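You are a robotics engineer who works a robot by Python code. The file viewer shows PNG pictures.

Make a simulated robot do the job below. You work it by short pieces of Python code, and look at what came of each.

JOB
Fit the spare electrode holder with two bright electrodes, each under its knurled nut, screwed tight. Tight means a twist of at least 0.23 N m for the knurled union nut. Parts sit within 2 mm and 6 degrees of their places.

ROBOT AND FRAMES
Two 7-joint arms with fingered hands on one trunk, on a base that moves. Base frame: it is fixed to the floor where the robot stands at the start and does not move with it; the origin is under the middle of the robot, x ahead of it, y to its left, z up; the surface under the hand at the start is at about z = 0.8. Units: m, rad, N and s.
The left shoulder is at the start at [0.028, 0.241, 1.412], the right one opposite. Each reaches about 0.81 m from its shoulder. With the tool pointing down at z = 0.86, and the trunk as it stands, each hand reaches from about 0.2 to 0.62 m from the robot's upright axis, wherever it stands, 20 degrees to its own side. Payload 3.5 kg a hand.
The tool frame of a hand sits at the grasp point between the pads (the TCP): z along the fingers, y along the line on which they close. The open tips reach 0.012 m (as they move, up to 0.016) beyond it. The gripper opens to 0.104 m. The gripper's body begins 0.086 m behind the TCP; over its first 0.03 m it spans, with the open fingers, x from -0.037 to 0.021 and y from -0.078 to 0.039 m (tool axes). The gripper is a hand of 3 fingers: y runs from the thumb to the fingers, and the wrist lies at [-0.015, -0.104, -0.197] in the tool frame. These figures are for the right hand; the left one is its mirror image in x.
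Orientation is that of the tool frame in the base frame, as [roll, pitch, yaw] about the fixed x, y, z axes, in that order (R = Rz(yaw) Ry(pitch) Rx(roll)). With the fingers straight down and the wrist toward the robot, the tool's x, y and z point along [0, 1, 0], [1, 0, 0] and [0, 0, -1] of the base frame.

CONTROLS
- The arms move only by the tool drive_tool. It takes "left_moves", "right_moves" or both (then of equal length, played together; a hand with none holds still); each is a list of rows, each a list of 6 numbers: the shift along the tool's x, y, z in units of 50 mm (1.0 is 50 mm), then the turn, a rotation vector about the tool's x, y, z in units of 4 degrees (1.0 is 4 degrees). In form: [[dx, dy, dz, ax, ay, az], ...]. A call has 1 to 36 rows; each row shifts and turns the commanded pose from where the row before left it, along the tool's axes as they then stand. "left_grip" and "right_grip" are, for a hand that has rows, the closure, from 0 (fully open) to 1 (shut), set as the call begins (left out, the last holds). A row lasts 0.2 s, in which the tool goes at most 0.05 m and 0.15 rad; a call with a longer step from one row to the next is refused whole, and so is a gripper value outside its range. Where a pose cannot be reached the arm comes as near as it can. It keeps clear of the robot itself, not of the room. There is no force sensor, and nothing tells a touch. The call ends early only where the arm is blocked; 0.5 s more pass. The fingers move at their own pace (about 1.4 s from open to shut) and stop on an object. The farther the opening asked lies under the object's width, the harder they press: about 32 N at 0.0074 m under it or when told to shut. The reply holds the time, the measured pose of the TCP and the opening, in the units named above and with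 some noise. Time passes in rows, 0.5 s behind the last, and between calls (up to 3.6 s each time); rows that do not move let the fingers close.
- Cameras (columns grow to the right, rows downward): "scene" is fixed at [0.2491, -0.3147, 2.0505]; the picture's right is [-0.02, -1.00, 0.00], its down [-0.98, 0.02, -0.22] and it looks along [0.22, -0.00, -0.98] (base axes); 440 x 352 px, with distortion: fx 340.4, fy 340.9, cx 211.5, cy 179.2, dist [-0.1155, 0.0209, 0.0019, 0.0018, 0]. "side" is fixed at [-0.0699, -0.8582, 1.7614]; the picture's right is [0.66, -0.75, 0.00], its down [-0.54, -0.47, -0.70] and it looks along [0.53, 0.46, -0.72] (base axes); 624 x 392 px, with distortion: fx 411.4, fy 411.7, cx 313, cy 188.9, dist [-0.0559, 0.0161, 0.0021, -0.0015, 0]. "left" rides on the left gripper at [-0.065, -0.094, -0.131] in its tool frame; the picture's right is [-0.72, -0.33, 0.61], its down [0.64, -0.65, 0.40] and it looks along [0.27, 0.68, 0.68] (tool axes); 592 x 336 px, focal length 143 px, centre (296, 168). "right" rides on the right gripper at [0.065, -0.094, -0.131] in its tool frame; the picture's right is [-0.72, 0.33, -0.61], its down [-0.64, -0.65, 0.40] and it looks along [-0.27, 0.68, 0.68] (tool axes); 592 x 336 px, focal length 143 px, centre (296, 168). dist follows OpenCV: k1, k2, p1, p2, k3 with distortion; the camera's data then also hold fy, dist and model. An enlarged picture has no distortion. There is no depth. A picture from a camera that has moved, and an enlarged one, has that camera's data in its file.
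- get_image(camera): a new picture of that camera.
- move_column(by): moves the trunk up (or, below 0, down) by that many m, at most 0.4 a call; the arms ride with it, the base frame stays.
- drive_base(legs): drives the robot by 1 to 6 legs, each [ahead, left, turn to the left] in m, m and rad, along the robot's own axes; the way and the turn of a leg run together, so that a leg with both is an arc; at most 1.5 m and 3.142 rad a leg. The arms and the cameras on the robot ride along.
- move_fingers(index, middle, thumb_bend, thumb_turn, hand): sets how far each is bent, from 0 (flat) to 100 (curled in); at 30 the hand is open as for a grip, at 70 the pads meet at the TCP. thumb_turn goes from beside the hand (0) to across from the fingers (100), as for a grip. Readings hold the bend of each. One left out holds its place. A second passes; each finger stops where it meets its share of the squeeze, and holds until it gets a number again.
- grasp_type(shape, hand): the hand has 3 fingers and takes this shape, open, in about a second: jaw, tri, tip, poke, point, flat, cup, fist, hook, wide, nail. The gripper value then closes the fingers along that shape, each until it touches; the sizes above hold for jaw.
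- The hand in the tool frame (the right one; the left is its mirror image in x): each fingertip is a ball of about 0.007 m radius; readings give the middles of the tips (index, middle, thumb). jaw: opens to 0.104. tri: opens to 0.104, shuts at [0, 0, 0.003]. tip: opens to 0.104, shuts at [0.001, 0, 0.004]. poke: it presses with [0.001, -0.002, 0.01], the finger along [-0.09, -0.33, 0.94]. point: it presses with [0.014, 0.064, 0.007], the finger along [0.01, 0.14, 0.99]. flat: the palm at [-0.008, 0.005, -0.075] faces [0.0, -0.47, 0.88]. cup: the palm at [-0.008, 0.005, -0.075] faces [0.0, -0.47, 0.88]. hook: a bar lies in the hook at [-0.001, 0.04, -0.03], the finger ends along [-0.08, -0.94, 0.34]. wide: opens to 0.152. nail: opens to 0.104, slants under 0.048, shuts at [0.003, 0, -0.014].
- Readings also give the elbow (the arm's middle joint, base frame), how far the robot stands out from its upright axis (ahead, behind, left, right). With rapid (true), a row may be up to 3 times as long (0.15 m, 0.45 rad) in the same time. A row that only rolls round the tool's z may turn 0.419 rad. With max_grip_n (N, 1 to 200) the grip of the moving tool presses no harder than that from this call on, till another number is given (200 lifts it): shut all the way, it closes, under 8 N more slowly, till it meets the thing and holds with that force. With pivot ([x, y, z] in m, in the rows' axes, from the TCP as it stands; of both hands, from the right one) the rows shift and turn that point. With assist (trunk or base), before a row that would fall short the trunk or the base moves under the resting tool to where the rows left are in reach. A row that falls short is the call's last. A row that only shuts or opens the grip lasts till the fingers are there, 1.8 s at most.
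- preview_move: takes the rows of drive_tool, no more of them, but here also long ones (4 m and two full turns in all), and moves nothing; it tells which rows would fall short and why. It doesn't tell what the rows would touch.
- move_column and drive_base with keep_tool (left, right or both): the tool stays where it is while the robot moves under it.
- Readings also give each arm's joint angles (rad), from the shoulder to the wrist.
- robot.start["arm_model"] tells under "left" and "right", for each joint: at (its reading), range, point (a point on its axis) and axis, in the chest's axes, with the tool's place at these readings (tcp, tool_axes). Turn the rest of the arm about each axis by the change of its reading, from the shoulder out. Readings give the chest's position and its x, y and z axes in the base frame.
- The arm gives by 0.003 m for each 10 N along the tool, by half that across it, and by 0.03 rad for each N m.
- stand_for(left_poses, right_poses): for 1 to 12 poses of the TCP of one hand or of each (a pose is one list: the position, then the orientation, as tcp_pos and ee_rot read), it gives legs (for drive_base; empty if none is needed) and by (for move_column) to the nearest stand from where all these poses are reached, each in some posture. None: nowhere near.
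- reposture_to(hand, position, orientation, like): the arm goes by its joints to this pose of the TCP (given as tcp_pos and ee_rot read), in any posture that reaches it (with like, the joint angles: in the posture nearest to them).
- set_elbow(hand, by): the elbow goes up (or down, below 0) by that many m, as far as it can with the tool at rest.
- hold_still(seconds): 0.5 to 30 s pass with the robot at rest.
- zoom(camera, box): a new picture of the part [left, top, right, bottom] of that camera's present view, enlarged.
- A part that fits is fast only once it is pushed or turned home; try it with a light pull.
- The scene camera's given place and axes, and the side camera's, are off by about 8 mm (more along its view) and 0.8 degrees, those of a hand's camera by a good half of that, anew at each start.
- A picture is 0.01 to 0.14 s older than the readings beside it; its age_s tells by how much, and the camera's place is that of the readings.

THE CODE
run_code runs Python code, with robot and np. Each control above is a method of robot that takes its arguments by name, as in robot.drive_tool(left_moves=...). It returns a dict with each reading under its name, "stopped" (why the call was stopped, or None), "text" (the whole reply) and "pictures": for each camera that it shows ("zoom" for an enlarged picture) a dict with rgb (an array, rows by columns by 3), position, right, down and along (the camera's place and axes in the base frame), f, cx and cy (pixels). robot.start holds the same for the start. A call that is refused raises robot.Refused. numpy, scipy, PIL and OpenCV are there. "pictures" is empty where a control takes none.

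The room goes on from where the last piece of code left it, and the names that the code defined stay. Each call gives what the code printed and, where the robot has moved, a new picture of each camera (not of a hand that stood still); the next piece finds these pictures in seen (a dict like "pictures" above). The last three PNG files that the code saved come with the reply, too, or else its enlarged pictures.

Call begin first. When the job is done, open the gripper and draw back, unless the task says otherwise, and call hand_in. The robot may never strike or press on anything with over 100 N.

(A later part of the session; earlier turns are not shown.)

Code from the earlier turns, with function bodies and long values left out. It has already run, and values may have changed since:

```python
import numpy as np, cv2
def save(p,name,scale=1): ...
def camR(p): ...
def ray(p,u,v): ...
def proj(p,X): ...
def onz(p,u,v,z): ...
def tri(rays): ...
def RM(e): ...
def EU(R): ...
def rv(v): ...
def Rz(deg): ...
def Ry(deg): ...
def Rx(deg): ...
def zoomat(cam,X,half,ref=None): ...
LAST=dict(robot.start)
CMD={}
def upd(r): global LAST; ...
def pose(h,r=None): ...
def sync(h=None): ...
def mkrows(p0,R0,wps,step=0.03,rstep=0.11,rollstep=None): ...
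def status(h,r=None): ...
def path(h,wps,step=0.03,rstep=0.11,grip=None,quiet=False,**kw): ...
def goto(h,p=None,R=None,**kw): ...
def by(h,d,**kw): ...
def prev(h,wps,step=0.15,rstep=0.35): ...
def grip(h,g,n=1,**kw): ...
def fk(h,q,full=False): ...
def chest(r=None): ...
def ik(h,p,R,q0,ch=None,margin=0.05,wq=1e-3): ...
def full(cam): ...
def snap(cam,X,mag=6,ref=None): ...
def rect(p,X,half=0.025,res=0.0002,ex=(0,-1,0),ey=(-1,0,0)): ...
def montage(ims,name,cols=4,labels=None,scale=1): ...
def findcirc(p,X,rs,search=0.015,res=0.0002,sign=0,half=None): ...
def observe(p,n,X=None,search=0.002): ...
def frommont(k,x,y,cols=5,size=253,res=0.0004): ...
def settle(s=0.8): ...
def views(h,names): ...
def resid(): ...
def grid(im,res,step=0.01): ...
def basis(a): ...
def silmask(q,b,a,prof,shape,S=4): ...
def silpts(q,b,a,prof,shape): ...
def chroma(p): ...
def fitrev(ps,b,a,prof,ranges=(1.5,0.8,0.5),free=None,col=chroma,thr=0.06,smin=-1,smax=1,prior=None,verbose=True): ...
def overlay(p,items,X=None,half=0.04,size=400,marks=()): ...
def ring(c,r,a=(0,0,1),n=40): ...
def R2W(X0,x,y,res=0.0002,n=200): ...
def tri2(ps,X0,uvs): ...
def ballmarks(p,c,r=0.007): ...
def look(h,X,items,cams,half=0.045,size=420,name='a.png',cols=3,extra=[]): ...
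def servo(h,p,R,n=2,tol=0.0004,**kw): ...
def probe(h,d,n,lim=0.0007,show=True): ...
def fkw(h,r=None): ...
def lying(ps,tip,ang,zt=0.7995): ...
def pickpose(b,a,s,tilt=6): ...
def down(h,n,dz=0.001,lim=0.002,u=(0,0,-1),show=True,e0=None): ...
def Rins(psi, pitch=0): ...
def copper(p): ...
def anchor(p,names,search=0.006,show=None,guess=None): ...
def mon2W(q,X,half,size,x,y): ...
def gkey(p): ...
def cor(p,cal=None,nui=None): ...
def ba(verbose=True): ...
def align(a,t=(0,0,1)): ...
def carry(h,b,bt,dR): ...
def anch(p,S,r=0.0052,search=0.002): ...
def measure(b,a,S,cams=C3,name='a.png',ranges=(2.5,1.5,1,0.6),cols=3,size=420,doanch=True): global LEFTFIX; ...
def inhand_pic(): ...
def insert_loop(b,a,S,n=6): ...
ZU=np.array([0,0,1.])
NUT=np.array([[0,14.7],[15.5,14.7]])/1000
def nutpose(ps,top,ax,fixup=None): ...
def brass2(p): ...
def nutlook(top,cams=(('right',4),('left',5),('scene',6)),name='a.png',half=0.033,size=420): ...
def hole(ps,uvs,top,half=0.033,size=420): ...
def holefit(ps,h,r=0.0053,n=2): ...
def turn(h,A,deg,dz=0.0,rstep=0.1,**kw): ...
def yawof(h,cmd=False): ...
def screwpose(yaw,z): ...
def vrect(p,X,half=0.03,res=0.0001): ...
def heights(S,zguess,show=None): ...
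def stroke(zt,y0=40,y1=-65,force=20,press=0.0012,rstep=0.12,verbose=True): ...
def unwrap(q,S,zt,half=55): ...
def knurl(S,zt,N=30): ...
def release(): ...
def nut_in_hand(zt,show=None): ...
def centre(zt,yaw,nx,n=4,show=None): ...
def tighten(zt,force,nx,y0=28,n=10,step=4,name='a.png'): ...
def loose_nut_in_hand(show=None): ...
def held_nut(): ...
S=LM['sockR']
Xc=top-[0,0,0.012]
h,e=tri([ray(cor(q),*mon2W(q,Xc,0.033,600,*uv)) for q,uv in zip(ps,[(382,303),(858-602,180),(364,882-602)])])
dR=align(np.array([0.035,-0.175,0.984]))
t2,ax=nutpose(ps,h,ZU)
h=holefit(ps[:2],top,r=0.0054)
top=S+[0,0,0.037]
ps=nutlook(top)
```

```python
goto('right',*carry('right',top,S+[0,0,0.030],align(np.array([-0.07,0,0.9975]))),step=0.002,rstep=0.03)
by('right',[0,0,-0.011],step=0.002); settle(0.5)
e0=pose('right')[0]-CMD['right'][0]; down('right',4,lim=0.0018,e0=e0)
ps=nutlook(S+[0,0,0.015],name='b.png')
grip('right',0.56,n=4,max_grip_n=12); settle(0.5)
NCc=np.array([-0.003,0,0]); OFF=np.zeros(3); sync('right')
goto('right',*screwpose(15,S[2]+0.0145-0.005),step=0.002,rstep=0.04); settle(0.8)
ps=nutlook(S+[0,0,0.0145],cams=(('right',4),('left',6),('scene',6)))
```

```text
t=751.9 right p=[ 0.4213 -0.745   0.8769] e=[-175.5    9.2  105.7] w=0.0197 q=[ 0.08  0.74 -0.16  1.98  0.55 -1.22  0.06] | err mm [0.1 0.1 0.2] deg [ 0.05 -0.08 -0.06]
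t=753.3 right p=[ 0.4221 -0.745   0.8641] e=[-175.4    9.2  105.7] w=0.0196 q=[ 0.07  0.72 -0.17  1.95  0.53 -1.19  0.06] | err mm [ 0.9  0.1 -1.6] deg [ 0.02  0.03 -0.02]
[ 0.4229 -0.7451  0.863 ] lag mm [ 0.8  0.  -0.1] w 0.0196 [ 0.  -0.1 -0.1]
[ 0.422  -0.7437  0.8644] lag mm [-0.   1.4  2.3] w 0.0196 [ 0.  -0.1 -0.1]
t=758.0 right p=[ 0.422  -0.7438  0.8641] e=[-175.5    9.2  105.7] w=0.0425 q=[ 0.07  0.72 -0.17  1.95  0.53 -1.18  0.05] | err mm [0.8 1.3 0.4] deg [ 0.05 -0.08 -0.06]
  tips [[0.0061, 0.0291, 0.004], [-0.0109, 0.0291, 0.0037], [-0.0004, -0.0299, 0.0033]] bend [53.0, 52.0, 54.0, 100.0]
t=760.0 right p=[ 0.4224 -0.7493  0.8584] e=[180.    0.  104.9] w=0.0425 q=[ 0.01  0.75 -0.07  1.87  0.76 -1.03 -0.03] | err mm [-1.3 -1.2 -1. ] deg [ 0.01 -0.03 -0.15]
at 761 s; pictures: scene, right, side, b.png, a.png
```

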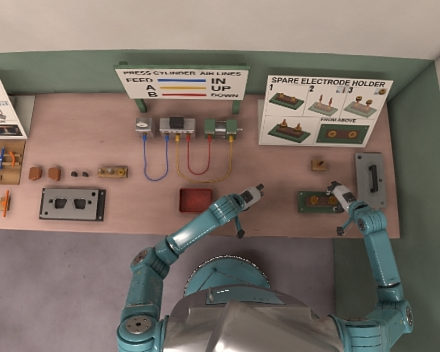

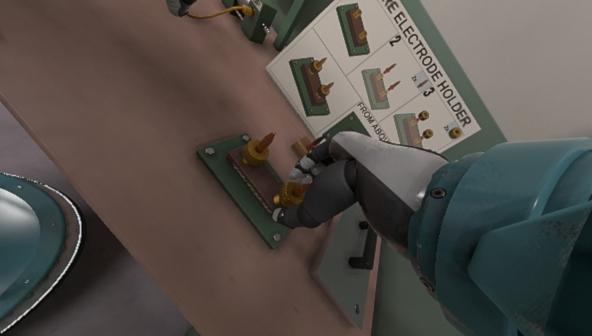

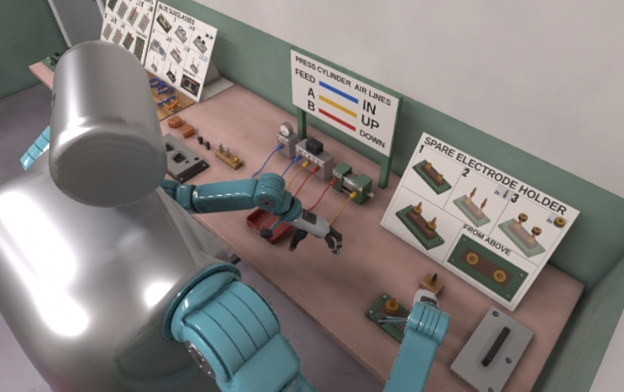

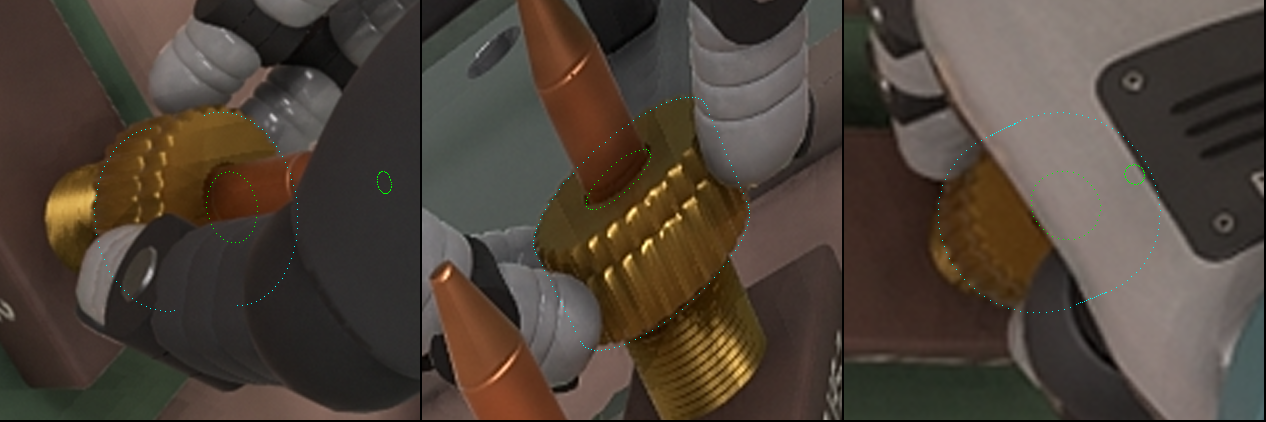

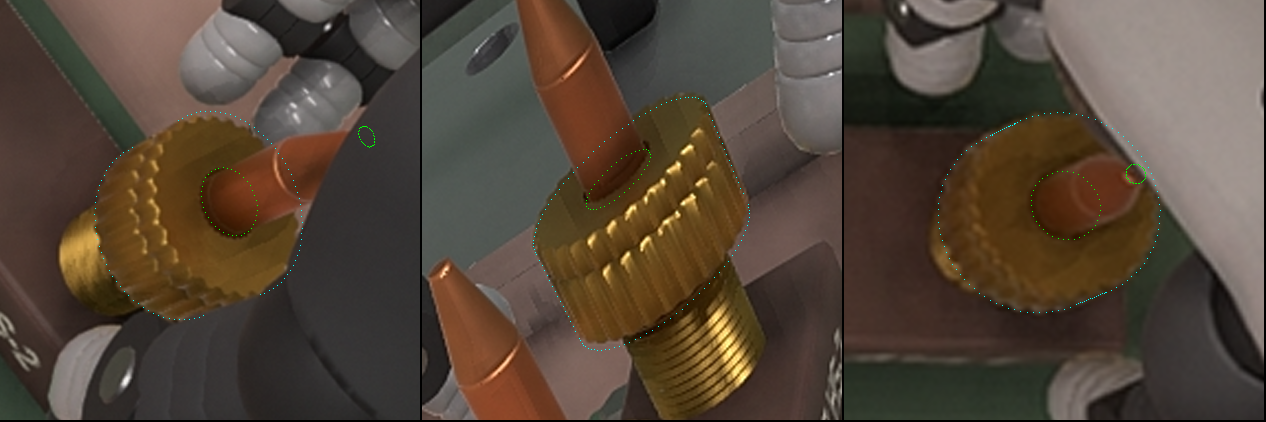

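```python
LOG=[]
def stroke2(zt,force,y0=22,y1=-62,nx=-0.003,press=0.001):
    c=centre(zt,y0,nx,n=2)
    if LAST['stands out'][3]>0.565: print('elbow',LAST['right_elbow'],LAST['stands out']); upd(robot.set_elbow(hand='right',by=-0.04)); settle(0.5); sync('right'); c=nut_in_hand(zt)
    A=(CMD['right'][0]+CMD['right'][1]@c)[:2]; ey0=yawof('right')-yawof('right',True)
    r=upd(robot.drive_tool(right_moves=[[0]*6]*3,right_grip=1.0,max_grip_n=force)); w0=r['right_width']
    if press: by('right',[0,0,-press],quiet=True)
    r=turn('right',A,y1-y0,dz=-0.0004,rstep=0.1,quiet=True); settle(0.5); ya=yawof('right'); w1=LAST['right_width']; T=np.array(LAST['right_fingertips'])[:,0]
    lag=ya-yawof('right',True)-ey0; release(); sb=ya-yawof('right')
    sync('right'); zg=S[2]+zt-0.005
    goto('right',*screwpose(yawof('right'),zg),quiet=True,step=0.003)
    path('right',[screwpose(y,zg) for y in np.linspace(y1,y0,6)[1:]],rstep=0.14,quiet=True); settle(0.5)
    z,q=heights(S,zt-0.0003,SH); LOG.append((z,lag,sb,force))
    print(f'   top {z*1000:.2f} lag {lag:.2f} spring-back {sb:.2f} w {w0}->{w1} tips x {T.round(4)} out {LAST["stands out"][3]}',r['stopped'])
    return z,r['stopped']
SH=[]; zt,q=heights(S,0.0145,SH); print(zt)
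for k in range(3):
    zt,st=stroke2(zt,14)
    if st: break
montage(SH,'a.png',4)
```

```text
0.014587628521867901
nut in hand mm [-3.5  0.  -5.6] after 1 trims
   top 14.25 lag -0.05 spring-back 0.00 w 0.0213->0.0196 tips x [ 0.0069 -0.0111  0.    ] out 0.538 None
nut in hand mm [-3.  -0.4 -4.4] after 0 trims
   top 13.92 lag 0.12 spring-back 0.00 w 0.0206->0.0197 tips x [ 0.0064 -0.0126  0.001 ] out 0.539 None
nut in hand mm [-2.6 -0.7 -4. ] after 1 trims
   top 13.51 lag 0.63 spring-back -0.00 w 0.0188->0.0193 tips x [ 0.006  -0.0115  0.0002] out 0.54 None
at 805 s; pictures: scene, right, side, a.png
```

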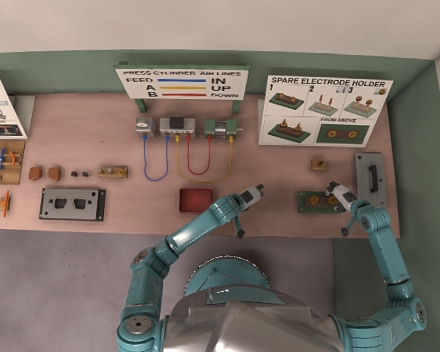

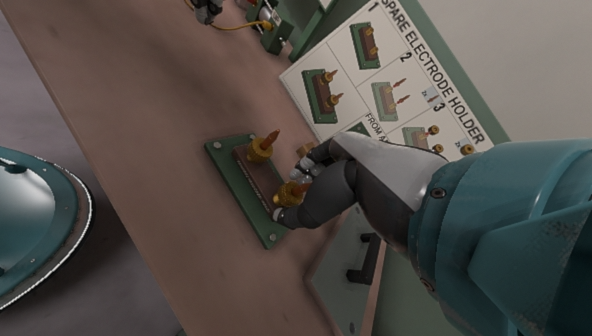

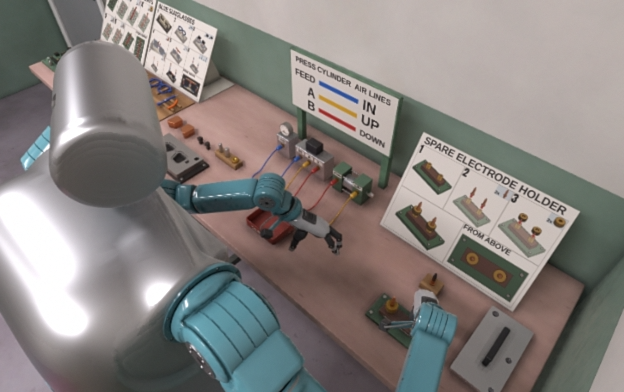

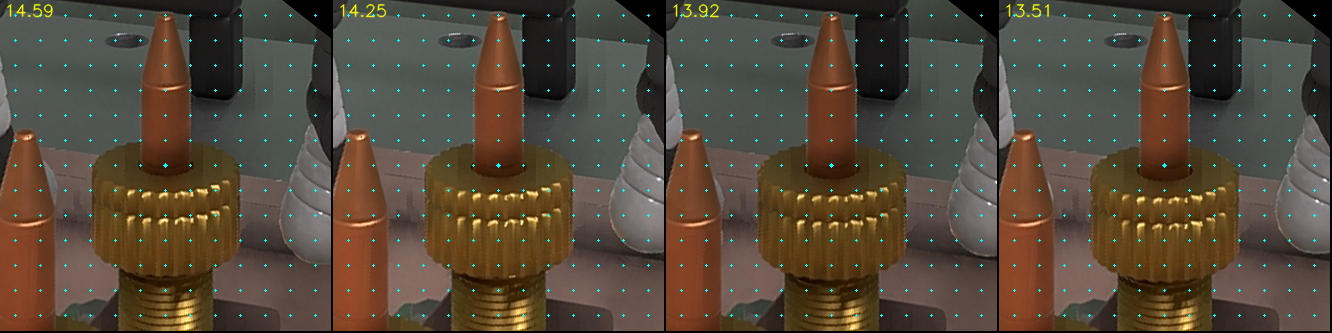

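```python
for k in range(13):
    zo=zt; zt,st=stroke2(zt,14,press=0)
    if st or zt<0.00945 or zo-zt<0.0002: break
montage(SH[-4:],'a.png',4)
```

```text
nut in hand mm [-2.2 -0.6 -4.9] after 1 trims
   top 13.14 lag 0.29 spring-back 0.11 w 0.019->0.0186 tips x [ 0.0072 -0.0102  0.0024] out 0.542 None
nut in hand mm [-2.8  0.9 -4.8] after 0 trims
   top 12.84 lag -0.05 spring-back -0.29 w 0.0198->0.0198 tips x [ 0.006  -0.0108 -0.0003] out 0.543 None
nut in hand mm [-4.1 -0.4 -4.6] after 1 trims
   top 12.51 lag -0.05 spring-back -0.17 w 0.0202->0.0186 tips x [ 0.0059 -0.0101  0.    ] out 0.545 None
nut in hand mm [ 0.2  0.2 -4.5] after 1 trims
   top 12.18 lag 0.23 spring-back -0.12 w 0.0219->0.0209 tips x [ 0.0071 -0.0114 -0.0007] out 0.544 None
nut in hand mm [-3.8 -1.  -5.3] after 1 trims
   top 11.79 lag -0.17 spring-back -0.23 w 0.0194->0.0178 tips x [ 0.0066 -0.0123  0.0004] out 0.547 None
nut in hand mm [-4.2  0.8 -4.8] after 1 trims
   top 11.41 lag 0.41 spring-back 0.00 w 0.0206->0.0203 tips x [ 0.0058 -0.0126 -0.0006] out 0.548 None
nut in hand mm [-1.9 -1.6 -4.1] after 1 trims
   top 11.00 lag 0.12 spring-back 0.06 w 0.0215->0.0209 tips x [ 0.0058 -0.011   0.0018] out 0.549 None
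nut in hand mm [-2.4  0.2 -3.9] after 1 trims
   top 10.63 lag -0.57 spring-back -0.29 w 0.0219->0.0195 tips x [ 0.0065 -0.0109  0.0011] out 0.55 None
nut in hand mm [-1.7  0.2 -5.5] after 1 trims
   top 10.33 lag 0.29 spring-back 0.11 w 0.0178->0.0185 tips x [ 0.0068 -0.0108 -0.0011] out 0.55 None
nut in hand mm [-2.1  0.7 -5.6] after 1 trims
   top 9.98 lag 0.06 spring-back -0.00 w 0.0203->0.0195 tips x [ 0.0067 -0.0108  0.0007] out 0.554 None
nut in hand mm [-2.6 -0.8 -5.5] after 0 trims
   top 9.65 lag -0.23 spring-back -0.23 w 0.021->0.0195 tips x [ 0.0059 -0.0109  0.0016] out 0.554 None
nut in hand mm [-0.3 -1.2 -6.3] after 1 trims
   top 9.25 lag 0.35 spring-back 0.11 w 0.0202->0.0193 tips x [ 0.0069 -0.0105  0.0007] out 0.555 None
at 979 s; pictures: scene, side, a.png
```

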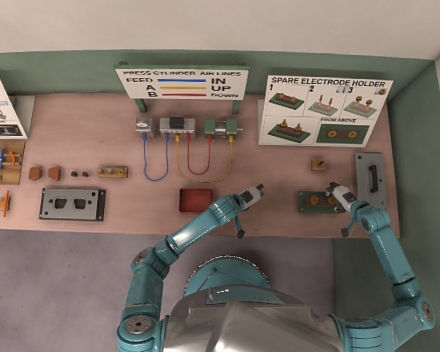

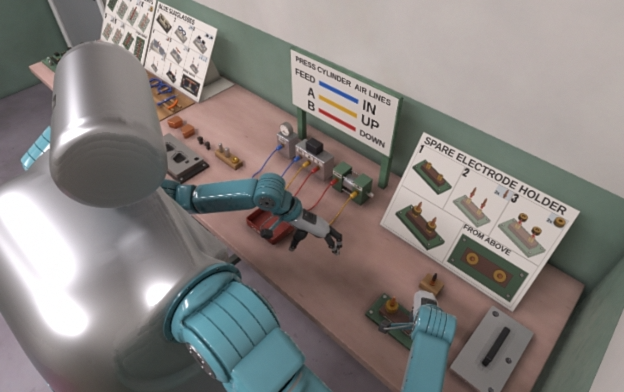

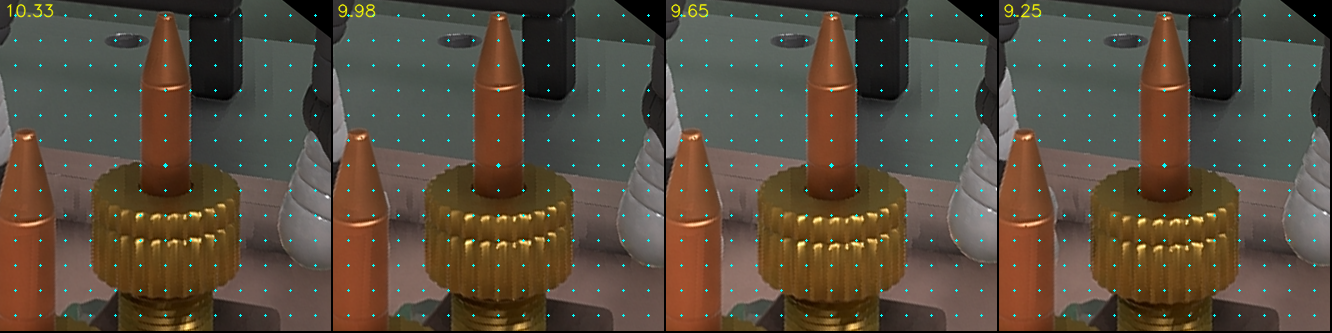

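```python
NCc=np.array([-0.002,0,0])
t=tighten(zt,24,-0.002,y0=22,n=10,step=5); zt-=abs(t)/360*0.0015
t=tighten(zt,24,-0.002,y0=22,n=10,step=5); zt-=abs(t)/360*0.0015; print(LAST['stands out'])
```

```text
nut in hand mm [-1.9  0.9 -5.9] after 0 trims
cmd    0 nut    0.1 amp  5.0 z  9.47 wrist lag -0.00 w 0.0193 err(tool) [-0.5 -0.2  0.1] [ 0.007  -0.0116  0.0013]
cmd   -5 nut   -7.1 amp  5.0 z  9.24 wrist lag -0.04 w 0.0193 err(tool) [-0.1 -0.2  0.2] [ 0.0053 -0.0107  0.0012]
cmd  -10 nut  -12.7 amp  4.5 z  9.17 wrist lag  0.03 w 0.0192 err(tool) [-0.1 -0.   0.3] [ 0.0053 -0.0107  0.0012]
cmd  -15 nut  -17.5 amp  3.9 z  9.20 wrist lag -0.18 w 0.0191 err(tool) [0.8 0.2 0.2] [ 0.0053 -0.0107  0.0012]
cmd  -20 nut  -21.5 amp  4.0 z  9.25 wrist lag -0.34 w 0.0191 err(tool) [ 1.3 -0.2  0.1] [ 0.0053 -0.0107  0.0002]
cmd  -25 nut  -26.5 amp  3.3 z  9.22 wrist lag -0.04 w 0.0191 err(tool) [ 1.6 -0.1 -0.2] [ 0.0053 -0.0107  0.0002]
cmd  -30 nut  -32.6 amp  2.6 z  9.40 wrist lag -0.20 w 0.019 err(tool) [ 1.6 -0.2 -0.2] [ 0.0053 -0.0107  0.0002]
cmd  -35 nut  -38.6 amp  3.4 z  9.31 wrist lag -0.07 w 0.019 err(tool) [ 1.7 -0.2  0. ] [ 0.0053 -0.0107  0.0002]
cmd  -40 nut  -46.2 amp  3.8 z  9.32 wrist lag -0.16 w 0.0192 err(tool) [0.9 0.2 0.2] [ 0.0053 -0.0121  0.0002]
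cmd  -45 nut  -51.8 amp  5.2 z  9.24 wrist lag -0.15 w 0.0194 err(tool) [0.8 0.2 0.3] [ 0.0053 -0.0121  0.0021]
cmd  -50 nut  -57.8 amp  6.4 z  9.30 wrist lag -0.19 w 0.0194 err(tool) [0.8 0.3 0.3] [ 0.0053 -0.0121  0.0021]
spring-back of the wrist on release 0.06
nut after release -54.8 z 9.03
nut in hand mm [-4.5  0.3 -5.9] after 3 trims
cmd    0 nut    1.0 amp  6.7 z  9.07 wrist lag  0.00 w 0.0171 err(tool) [-0.4  2.1  0.3] [ 0.0064 -0.0117  0.0009]
cmd   -5 nut   -2.5 amp  5.9 z  9.04 wrist lag -0.04 w 0.0172 err(tool) [-0.1  2.   0.1] [ 0.0063 -0.0117 -0.0003]
cmd  -10 nut   -7.8 amp  5.2 z  8.99 wrist lag -0.08 w 0.0169 err(tool) [-0.4  1.4  0.6] [ 0.0055 -0.0108  0.    ]
cmd  -15 nut  -13.2 amp  4.7 z  9.00 wrist lag -0.18 w 0.0169 err(tool) [-0.3  1.4  0.8] [ 0.0055 -0.0113  0.    ]
cmd  -20 nut  -18.3 amp  3.9 z  8.98 wrist lag  0.00 w 0.0169 err(tool) [ 0.4  1.1 -0.5] [ 0.0055 -0.0108  0.    ]
cmd  -25 nut  -23.3 amp  3.1 z  9.05 wrist lag -0.10 w 0.017 err(tool) [1.2 2.6 0.1] [ 0.0055 -0.0108  0.    ]
cmd  -30 nut  -28.2 amp  2.6 z  9.14 wrist lag  0.32 w 0.017 err(tool) [1.5 2.4 0.2] [ 0.0061 -0.0112  0.    ]
cmd  -35 nut  -33.6 amp  1.7 z  9.14 wrist lag  0.22 w 0.0169 err(tool) [ 0.3  1.4 -0.5] [ 0.0061 -0.0112  0.    ]
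cmd  -40 nut  -40.3 amp  0.9 z  9.08 wrist lag  0.01 w 0.0171 err(tool) [ 0.4  1.3 -0.2] [ 0.0061 -0.0112  0.0004]
cmd  -45 nut  -39.3 amp  0.3 z  9.05 wrist lag  0.08 w 0.0171 err(tool) [ 0.4  1.2 -0.1] [ 0.0061 -0.0112  0.0004]
cmd  -50 nut  -45.3 amp  1.7 z  8.91 wrist lag  0.15 w 0.0171 err(tool) [ 0.1  0.6 -1.3] [ 0.0061 -0.0112  0.0004]
spring-back of the wrist on release 0.06
nut after release -48.8 z 8.79
[0.493, 0.24, 0.335, 0.464]
at 1018 s; pictures: scene, right, side, a.png, b.png
```

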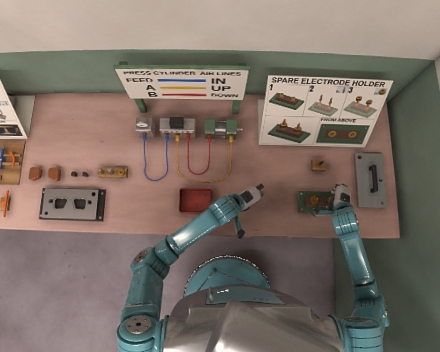

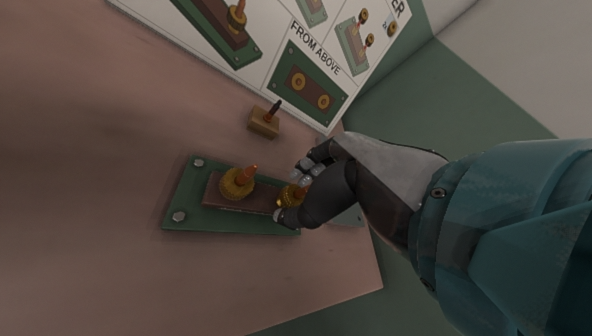

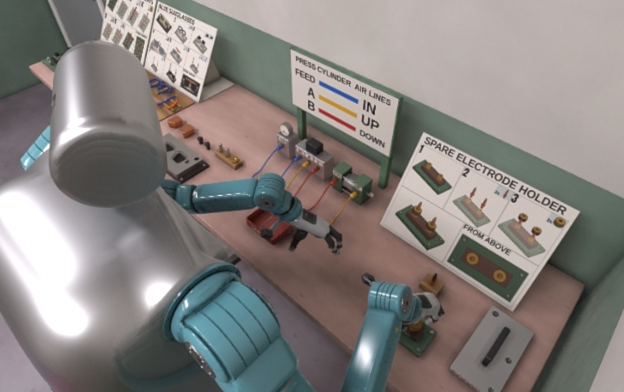

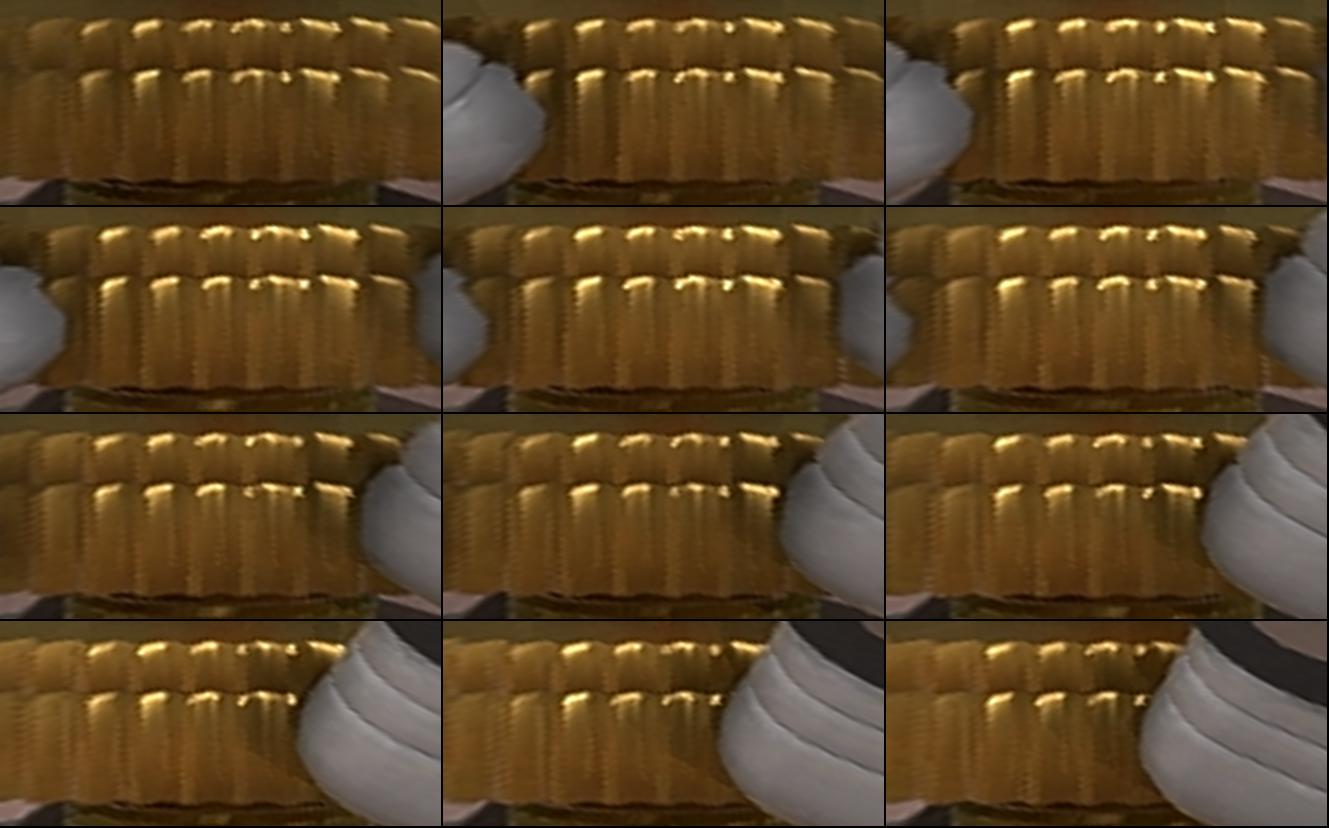

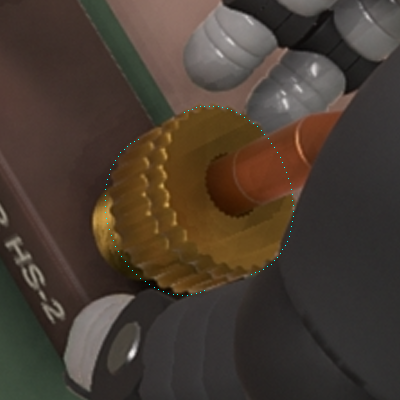

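```python
t=tighten(zt,24,-0.002,y0=22,n=8,step=5); zt-=abs(t)/360*0.0015
```

```text
nut in hand mm [ 0.4  0.3 -4.8] after 3 trims
cmd    0 nut    0.5 amp  5.5 z  8.93 wrist lag -0.00 w 0.0196 err(tool) [2.  0.9 0.1] [ 0.0057 -0.0105 -0.0006]
cmd   -5 nut    1.0 amp  5.2 z  8.89 wrist lag  0.19 w 0.0184 err(tool) [2.1 0.6 0.1] [ 0.0072 -0.0106 -0.0009]
cmd  -10 nut   -4.7 amp  5.0 z  8.87 wrist lag  0.32 w 0.0182 err(tool) [1.9 0.8 0.2] [ 0.0072 -0.0106  0.0004]
cmd  -15 nut  -10.2 amp  4.5 z  8.79 wrist lag  0.33 w 0.0182 err(tool) [2.  0.7 0.1] [ 0.0072 -0.0106  0.0004]
cmd  -20 nut  -17.6 amp  4.2 z  8.84 wrist lag  0.18 w 0.0182 err(tool) [ 2.1 -1.   1. ] [ 0.0072 -0.0106  0.0024]
cmd  -25 nut  -13.2 amp  3.5 z  8.92 wrist lag  0.08 w 0.0182 err(tool) [ 1.4  1.1 -0.7] [ 0.0046 -0.0106  0.0024]
cmd  -30 nut  -18.7 amp  2.9 z  8.82 wrist lag  0.09 w 0.0182 err(tool) [ 1.4  0.9 -0.7] [ 0.0046 -0.0106  0.0024]
cmd  -35 nut  -23.3 amp  1.9 z  8.80 wrist lag -0.12 w 0.0182 err(tool) [ 1.8  0.9 -0.8] [ 0.0046 -0.0106  0.0017]
cmd  -40 nut  -23.4 amp  2.0 z  8.89 wrist lag  0.24 w 0.0182 err(tool) [2.8 0.1 0.4] [ 0.0046 -0.0102 -0.0004]
spring-back of the wrist on release 0.06
nut after release -23.0 z 8.72
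at 1037 s; pictures: scene, right, side, a.png, b.png
```

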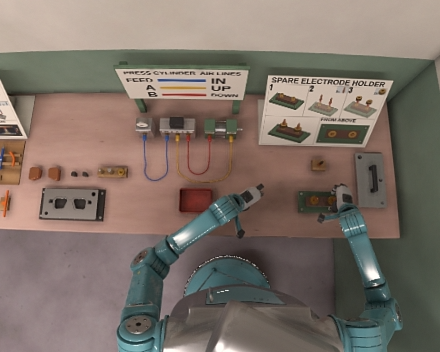

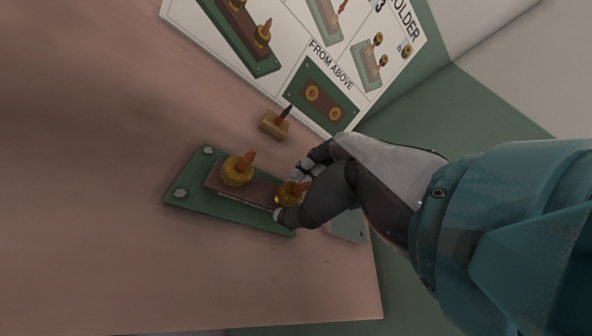

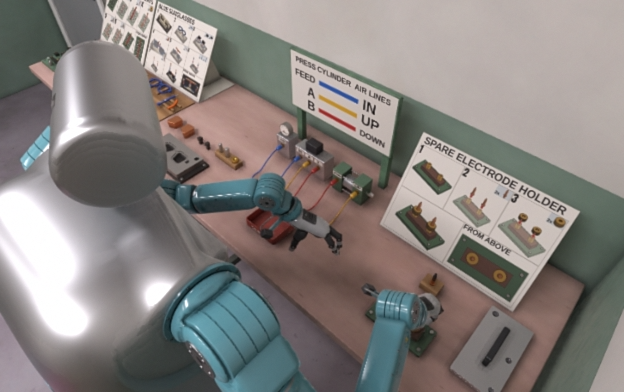

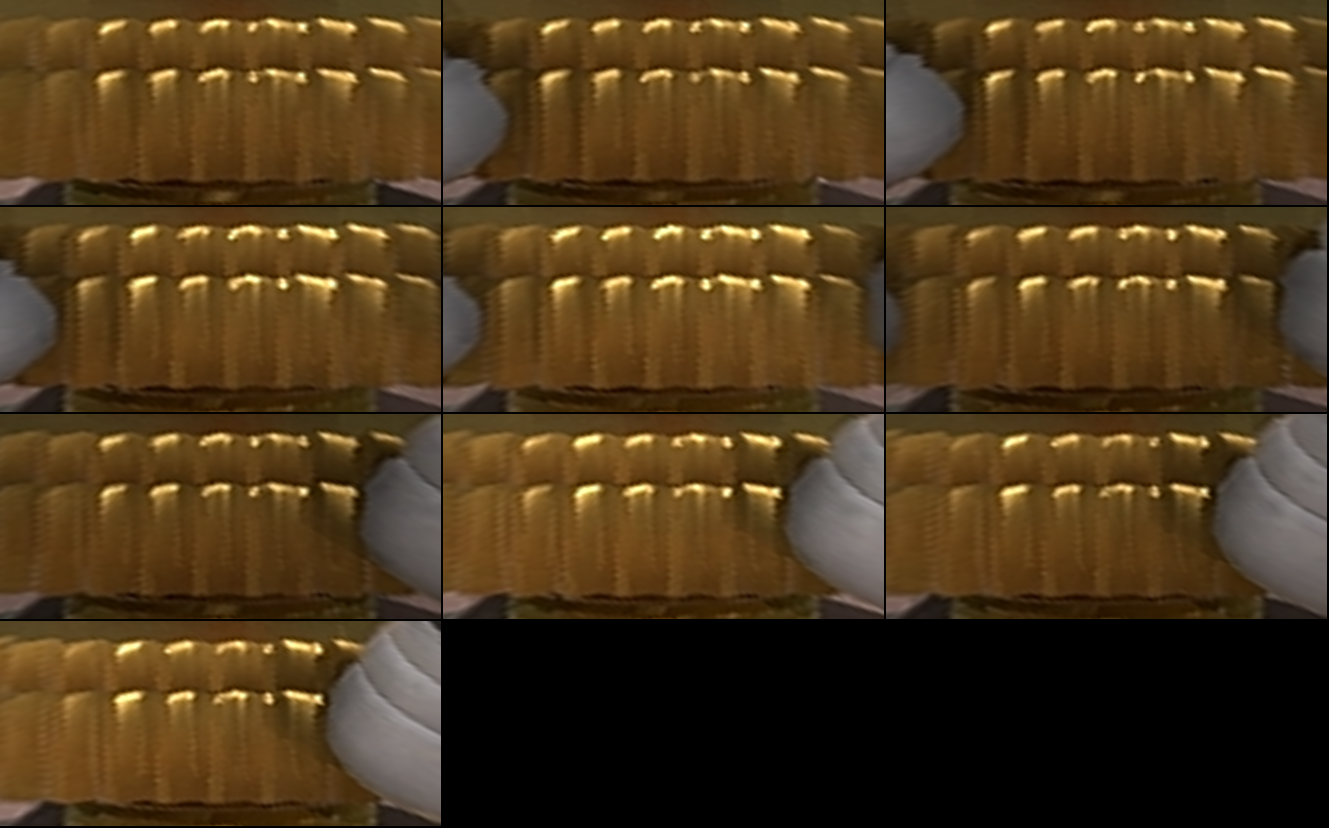

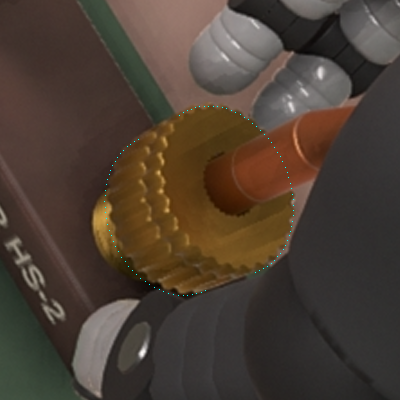

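```python
zt=0.0087
t=tighten(zt,25,-0.002,y0=22,n=10,step=4); zt=0.00857
t=tighten(zt,25,-0.002,y0=22,n=10,step=4); print(LAST['stands out'])
```

```text
nut in hand mm [-2.4  0.8 -4.2] after 2 trims
cmd    0 nut    1.1 amp  5.1 z  8.65 wrist lag  0.00 w 0.0205 err(tool) [ 0.3 -0.1  0.6] [ 0.0072 -0.0109  0.001 ]
cmd   -4 nut   -2.1 amp  4.9 z  8.69 wrist lag  0.22 w 0.0201 err(tool) [1.  0.3 1.2] [ 0.0072 -0.0109 -0.0003]
cmd   -8 nut   -5.5 amp  4.8 z  8.71 wrist lag  0.32 w 0.0201 err(tool) [1.3 0.  1.2] [ 0.0072 -0.0109 -0.0003]
cmd  -12 nut  -10.0 amp  4.5 z  8.71 wrist lag -0.09 w 0.0202 err(tool) [ 0.4 -1.   0.5] [ 0.0072 -0.0109 -0.0003]
cmd  -16 nut  -14.5 amp  4.5 z  8.66 wrist lag  0.07 w 0.0202 err(tool) [ 0.4 -1.2  0.5] [ 0.0072 -0.0109 -0.0003]
cmd  -20 nut  -20.7 amp  4.5 z  8.70 wrist lag  0.06 w 0.0206 err(tool) [ 0.1 -1.2  0.7] [ 0.0072 -0.0109  0.0009]
cmd  -24 nut  -25.5 amp  4.1 z  8.88 wrist lag  0.11 w 0.0205 err(tool) [-0.1 -1.2  0.5] [ 0.0072 -0.0109  0.0009]
cmd  -28 nut  -30.7 amp  4.0 z  8.78 wrist lag -0.19 w 0.0197 err(tool) [ 0.9 -0.2 -0.6] [ 0.0072 -0.0111  0.0009]
cmd  -32 nut  -34.5 amp  4.0 z  8.80 wrist lag  0.03 w 0.0198 err(tool) [ 1.1 -0.4 -0.6] [ 0.0072 -0.0111  0.0009]
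cmd  -36 nut  -38.0 amp  3.7 z  8.85 wrist lag -0.10 w 0.0198 err(tool) [ 1.3 -1.3  0.6] [ 0.0072 -0.0113  0.0009]
cmd  -40 nut  -40.7 amp  4.0 z  8.86 wrist lag  0.07 w 0.0198 err(tool) [ 1.3 -1.3  0.6] [ 0.0072 -0.0103 -0.0001]
spring-back of the wrist on release 0.0
nut after release -40.1 z 8.64
nut in hand mm [-3.1  0.6 -3.6] after 3 trims
cmd    0 nut   -0.1 amp  5.1 z  8.65 wrist lag -0.06 w 0.0205 err(tool) [0.1 0.1 0.3] [ 0.0057 -0.0107  0.0006]
cmd   -4 nut   -2.6 amp  4.7 z  8.57 wrist lag  0.39 w 0.0195 err(tool) [ 0.2 -0.2  0.5] [ 0.0059 -0.0113  0.0002]
cmd   -8 nut   -6.3 amp  4.9 z  8.63 wrist lag  0.32 w 0.0192 err(tool) [ 0.  -0.1  0.5] [ 0.0061 -0.0105 -0.0002]
cmd  -12 nut   -9.7 amp  4.7 z  8.63 wrist lag  0.14 w 0.0192 err(tool) [ 0.2 -0.2  0.5] [ 0.0061 -0.0105 -0.0002]
cmd  -16 nut  -12.5 amp  4.5 z  8.62 wrist lag  0.19 w 0.0191 err(tool) [0.2 0.7 1.4] [ 0.0058 -0.0105 -0.0005]
cmd  -20 nut  -16.9 amp  4.5 z  8.63 wrist lag  0.29 w 0.019 err(tool) [0.2 0.8 1.5] [ 0.0058 -0.0105 -0.0005]
cmd  -24 nut  -21.6 amp  4.3 z  8.67 wrist lag  0.28 w 0.019 err(tool) [0.4 0.7 1.5] [ 0.0058 -0.0121 -0.0004]
cmd  -28 nut  -27.0 amp  4.0 z  8.75 wrist lag  0.21 w 0.0191 err(tool) [-0.1 -0.1  2.5] [ 0.0058 -0.0121 -0.0004]
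cmd  -32 nut  -30.8 amp  4.0 z  8.70 wrist lag  0.49 w 0.0191 err(tool) [-0.2 -0.3  2.4] [ 0.0058 -0.0121 -0.0004]
cmd  -36 nut  -34.6 amp  3.8 z  8.71 wrist lag  0.25 w 0.0191 err(tool) [-0.1 -0.4  2.5] [ 0.0058 -0.0121 -0.0004]
cmd  -40 nut  -37.5 amp  4.1 z  8.70 wrist lag  0.52 w 0.0188 err(tool) [ 0.  -0.3  2.6] [ 0.0058 -0.0121 -0.0004]
spring-back of the wrist on release 0.17
nut after release -36.3 z 8.49
[0.495, 0.24, 0.335, 0.497]
at 1078 s; pictures: scene, side, a.png, b.png
```

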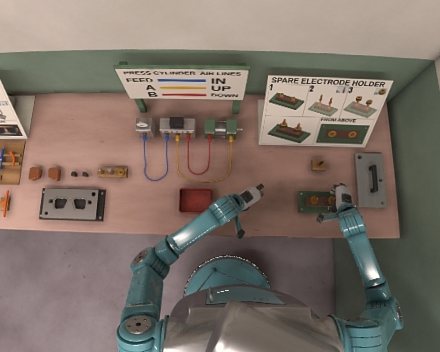

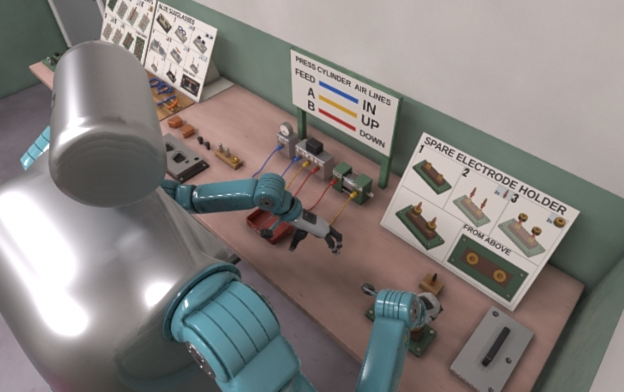

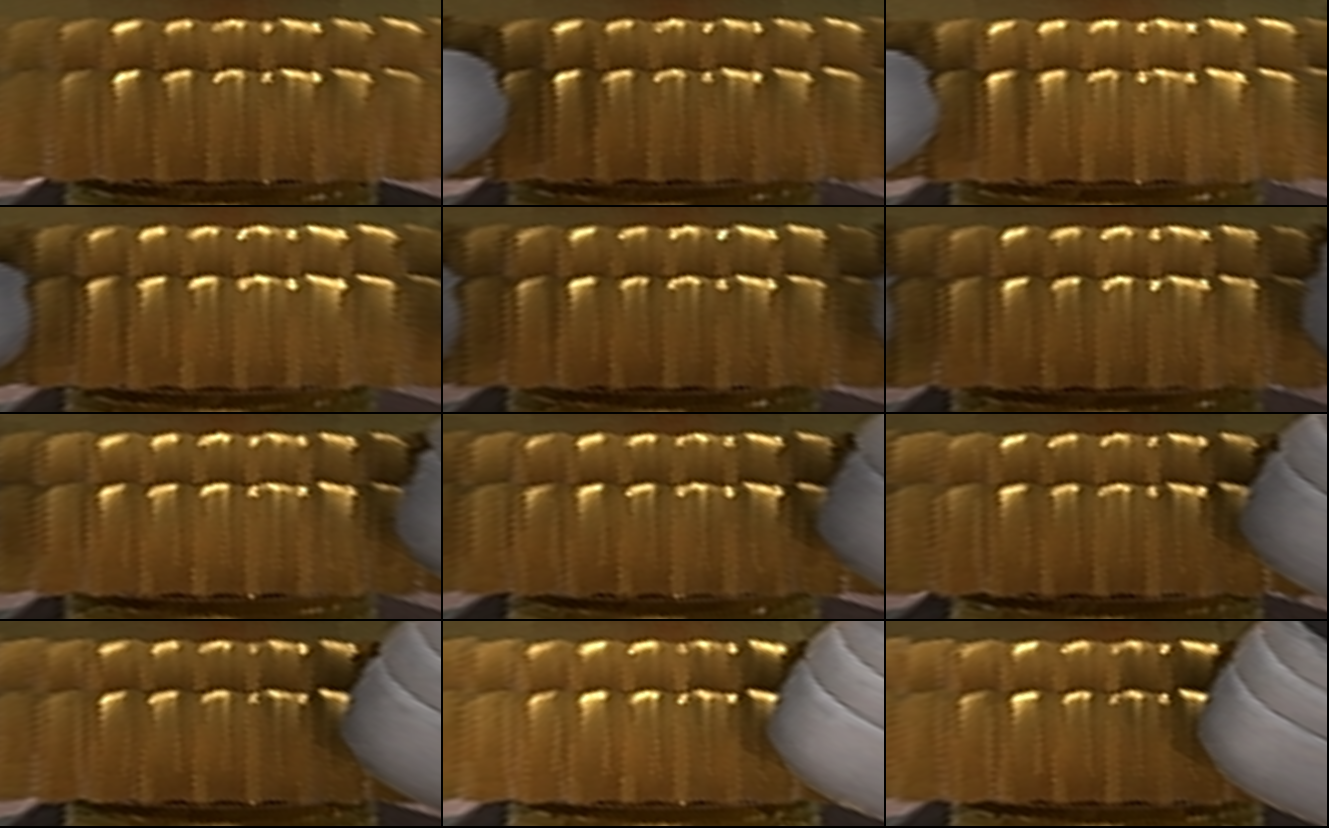

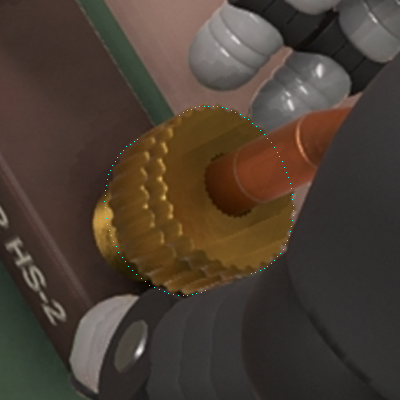

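```python
zt=0.00845
t=tighten(zt,27,-0.002,y0=22,n=10,step=4); zt=0.0083
t=tighten(zt,27,-0.002,y0=22,n=10,step=4); print(LAST['stands out'])
```

```text
nut in hand mm [-1.8 -0.3 -4.9] after 3 trims
cmd    0 nut    0.8 amp  4.6 z  8.68 wrist lag -0.06 w 0.0176 err(tool) [-0.9  1.4  0.9] [ 0.006  -0.0118  0.0004]
cmd   -4 nut   -0.0 amp  4.7 z  8.69 wrist lag  0.33 w 0.0175 err(tool) [-0.9  0.1  0. ] [ 0.0051 -0.0119 -0.0015]
cmd   -8 nut   -0.3 amp  4.7 z  8.65 wrist lag  0.38 w 0.0167 err(tool) [ 0.  -0.3  1.1] [ 0.0056 -0.0119 -0.002 ]
cmd  -12 nut   -2.9 amp  4.8 z  8.60 wrist lag  0.48 w 0.0167 err(tool) [ 0.  -0.5  1.1] [ 0.0056 -0.0118 -0.0013]
cmd  -16 nut   -7.3 amp  4.8 z  8.58 wrist lag  0.59 w 0.0167 err(tool) [-0.1 -0.5  1.1] [ 0.0056 -0.0118 -0.0013]
cmd  -20 nut  -13.0 amp  4.6 z  8.68 wrist lag  0.35 w 0.0167 err(tool) [-0.1 -0.1 -0.3] [ 0.0061 -0.0125 -0.0009]
cmd  -24 nut  -17.1 amp  4.4 z  8.71 wrist lag  0.51 w 0.0167 err(tool) [-0.3 -0.1 -0.3] [ 0.0061 -0.0118 -0.0009]
cmd  -28 nut  -20.7 amp  4.5 z  8.70 wrist lag  0.78 w 0.0167 err(tool) [-0.2 -0.2 -0.3] [ 0.0061 -0.0121 -0.0009]
cmd  -32 nut  -24.3 amp  4.4 z  8.69 wrist lag  0.60 w 0.0167 err(tool) [-0.6 -0.4 -0.5] [ 0.0061 -0.0111 -0.0013]
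cmd  -36 nut  -27.8 amp  4.0 z  8.61 wrist lag  0.48 w 0.017 err(tool) [-0.7  0.6 -0.4] [ 0.0061 -0.0111 -0.0006]
cmd  -40 nut  -30.8 amp  4.1 z  8.62 wrist lag  0.81 w 0.017 err(tool) [-0.5  0.6 -0.4] [ 0.0061 -0.0111 -0.0013]
spring-back of the wrist on release 0.57
nut after release -29.1 z 8.52
nut in hand mm [-2.3  2.8 -6.7] after 3 trims
cmd    0 nut    0.5 amp  5.0 z  8.72 wrist lag  0.00 w 0.019 err(tool) [-0.2  1.2 -0.3] [ 0.0062 -0.0113  0.0005]
cmd   -4 nut    0.6 amp  4.6 z  8.63 wrist lag  0.22 w 0.0187 err(tool) [-0.   1.9 -1.3] [ 0.006  -0.0113  0.0008]
cmd   -8 nut    0.8 amp  4.9 z  8.54 wrist lag  0.49 w 0.018 err(tool) [ 0.8  2.1 -0.1] [ 0.006  -0.0114 -0.0015]
cmd  -12 nut    0.5 amp  4.6 z  8.54 wrist lag  0.20 w 0.0178 err(tool) [ 2.1  2.8 -0.5] [ 0.0066 -0.0114 -0.0026]
cmd  -16 nut    0.1 amp  4.7 z  8.56 wrist lag  0.64 w 0.0176 err(tool) [ 2.   1.3 -1.5] [ 0.0066 -0.0106 -0.0026]
cmd  -20 nut   -0.4 amp  4.0 z  8.60 wrist lag  0.52 w 0.0181 err(tool) [ 2.2  1.3 -1.5] [ 0.0069 -0.0108 -0.0015]
cmd  -24 nut   -0.6 amp  4.2 z  8.55 wrist lag  0.45 w 0.0178 err(tool) [ 3.9  2.  -1. ] [ 0.0069 -0.0117 -0.0015]
cmd  -28 nut   -1.3 amp  4.6 z  8.60 wrist lag  0.56 w 0.0186 err(tool) [ 3.9  1.5 -0.8] [ 0.0069 -0.0117 -0.0015]
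cmd  -32 nut   -5.8 amp  4.1 z  8.59 wrist lag  0.66 w 0.0186 err(tool) [ 3.3  0.8 -0.3] [ 0.0062 -0.0117  0.0002]
cmd  -36 nut   -5.3 amp  5.0 z  8.67 wrist lag  0.42 w 0.015 err(tool) [ 6.   4.8 -0.5] [ 0.005  -0.0119  0.0122]
thumb slides
spring-back of the wrist on release 0.4
nut after release -2.9 z 8.53
[0.495, 0.24, 0.335, 0.516]
at 1120 s; pictures: scene, right, side, a.png, b.png
```

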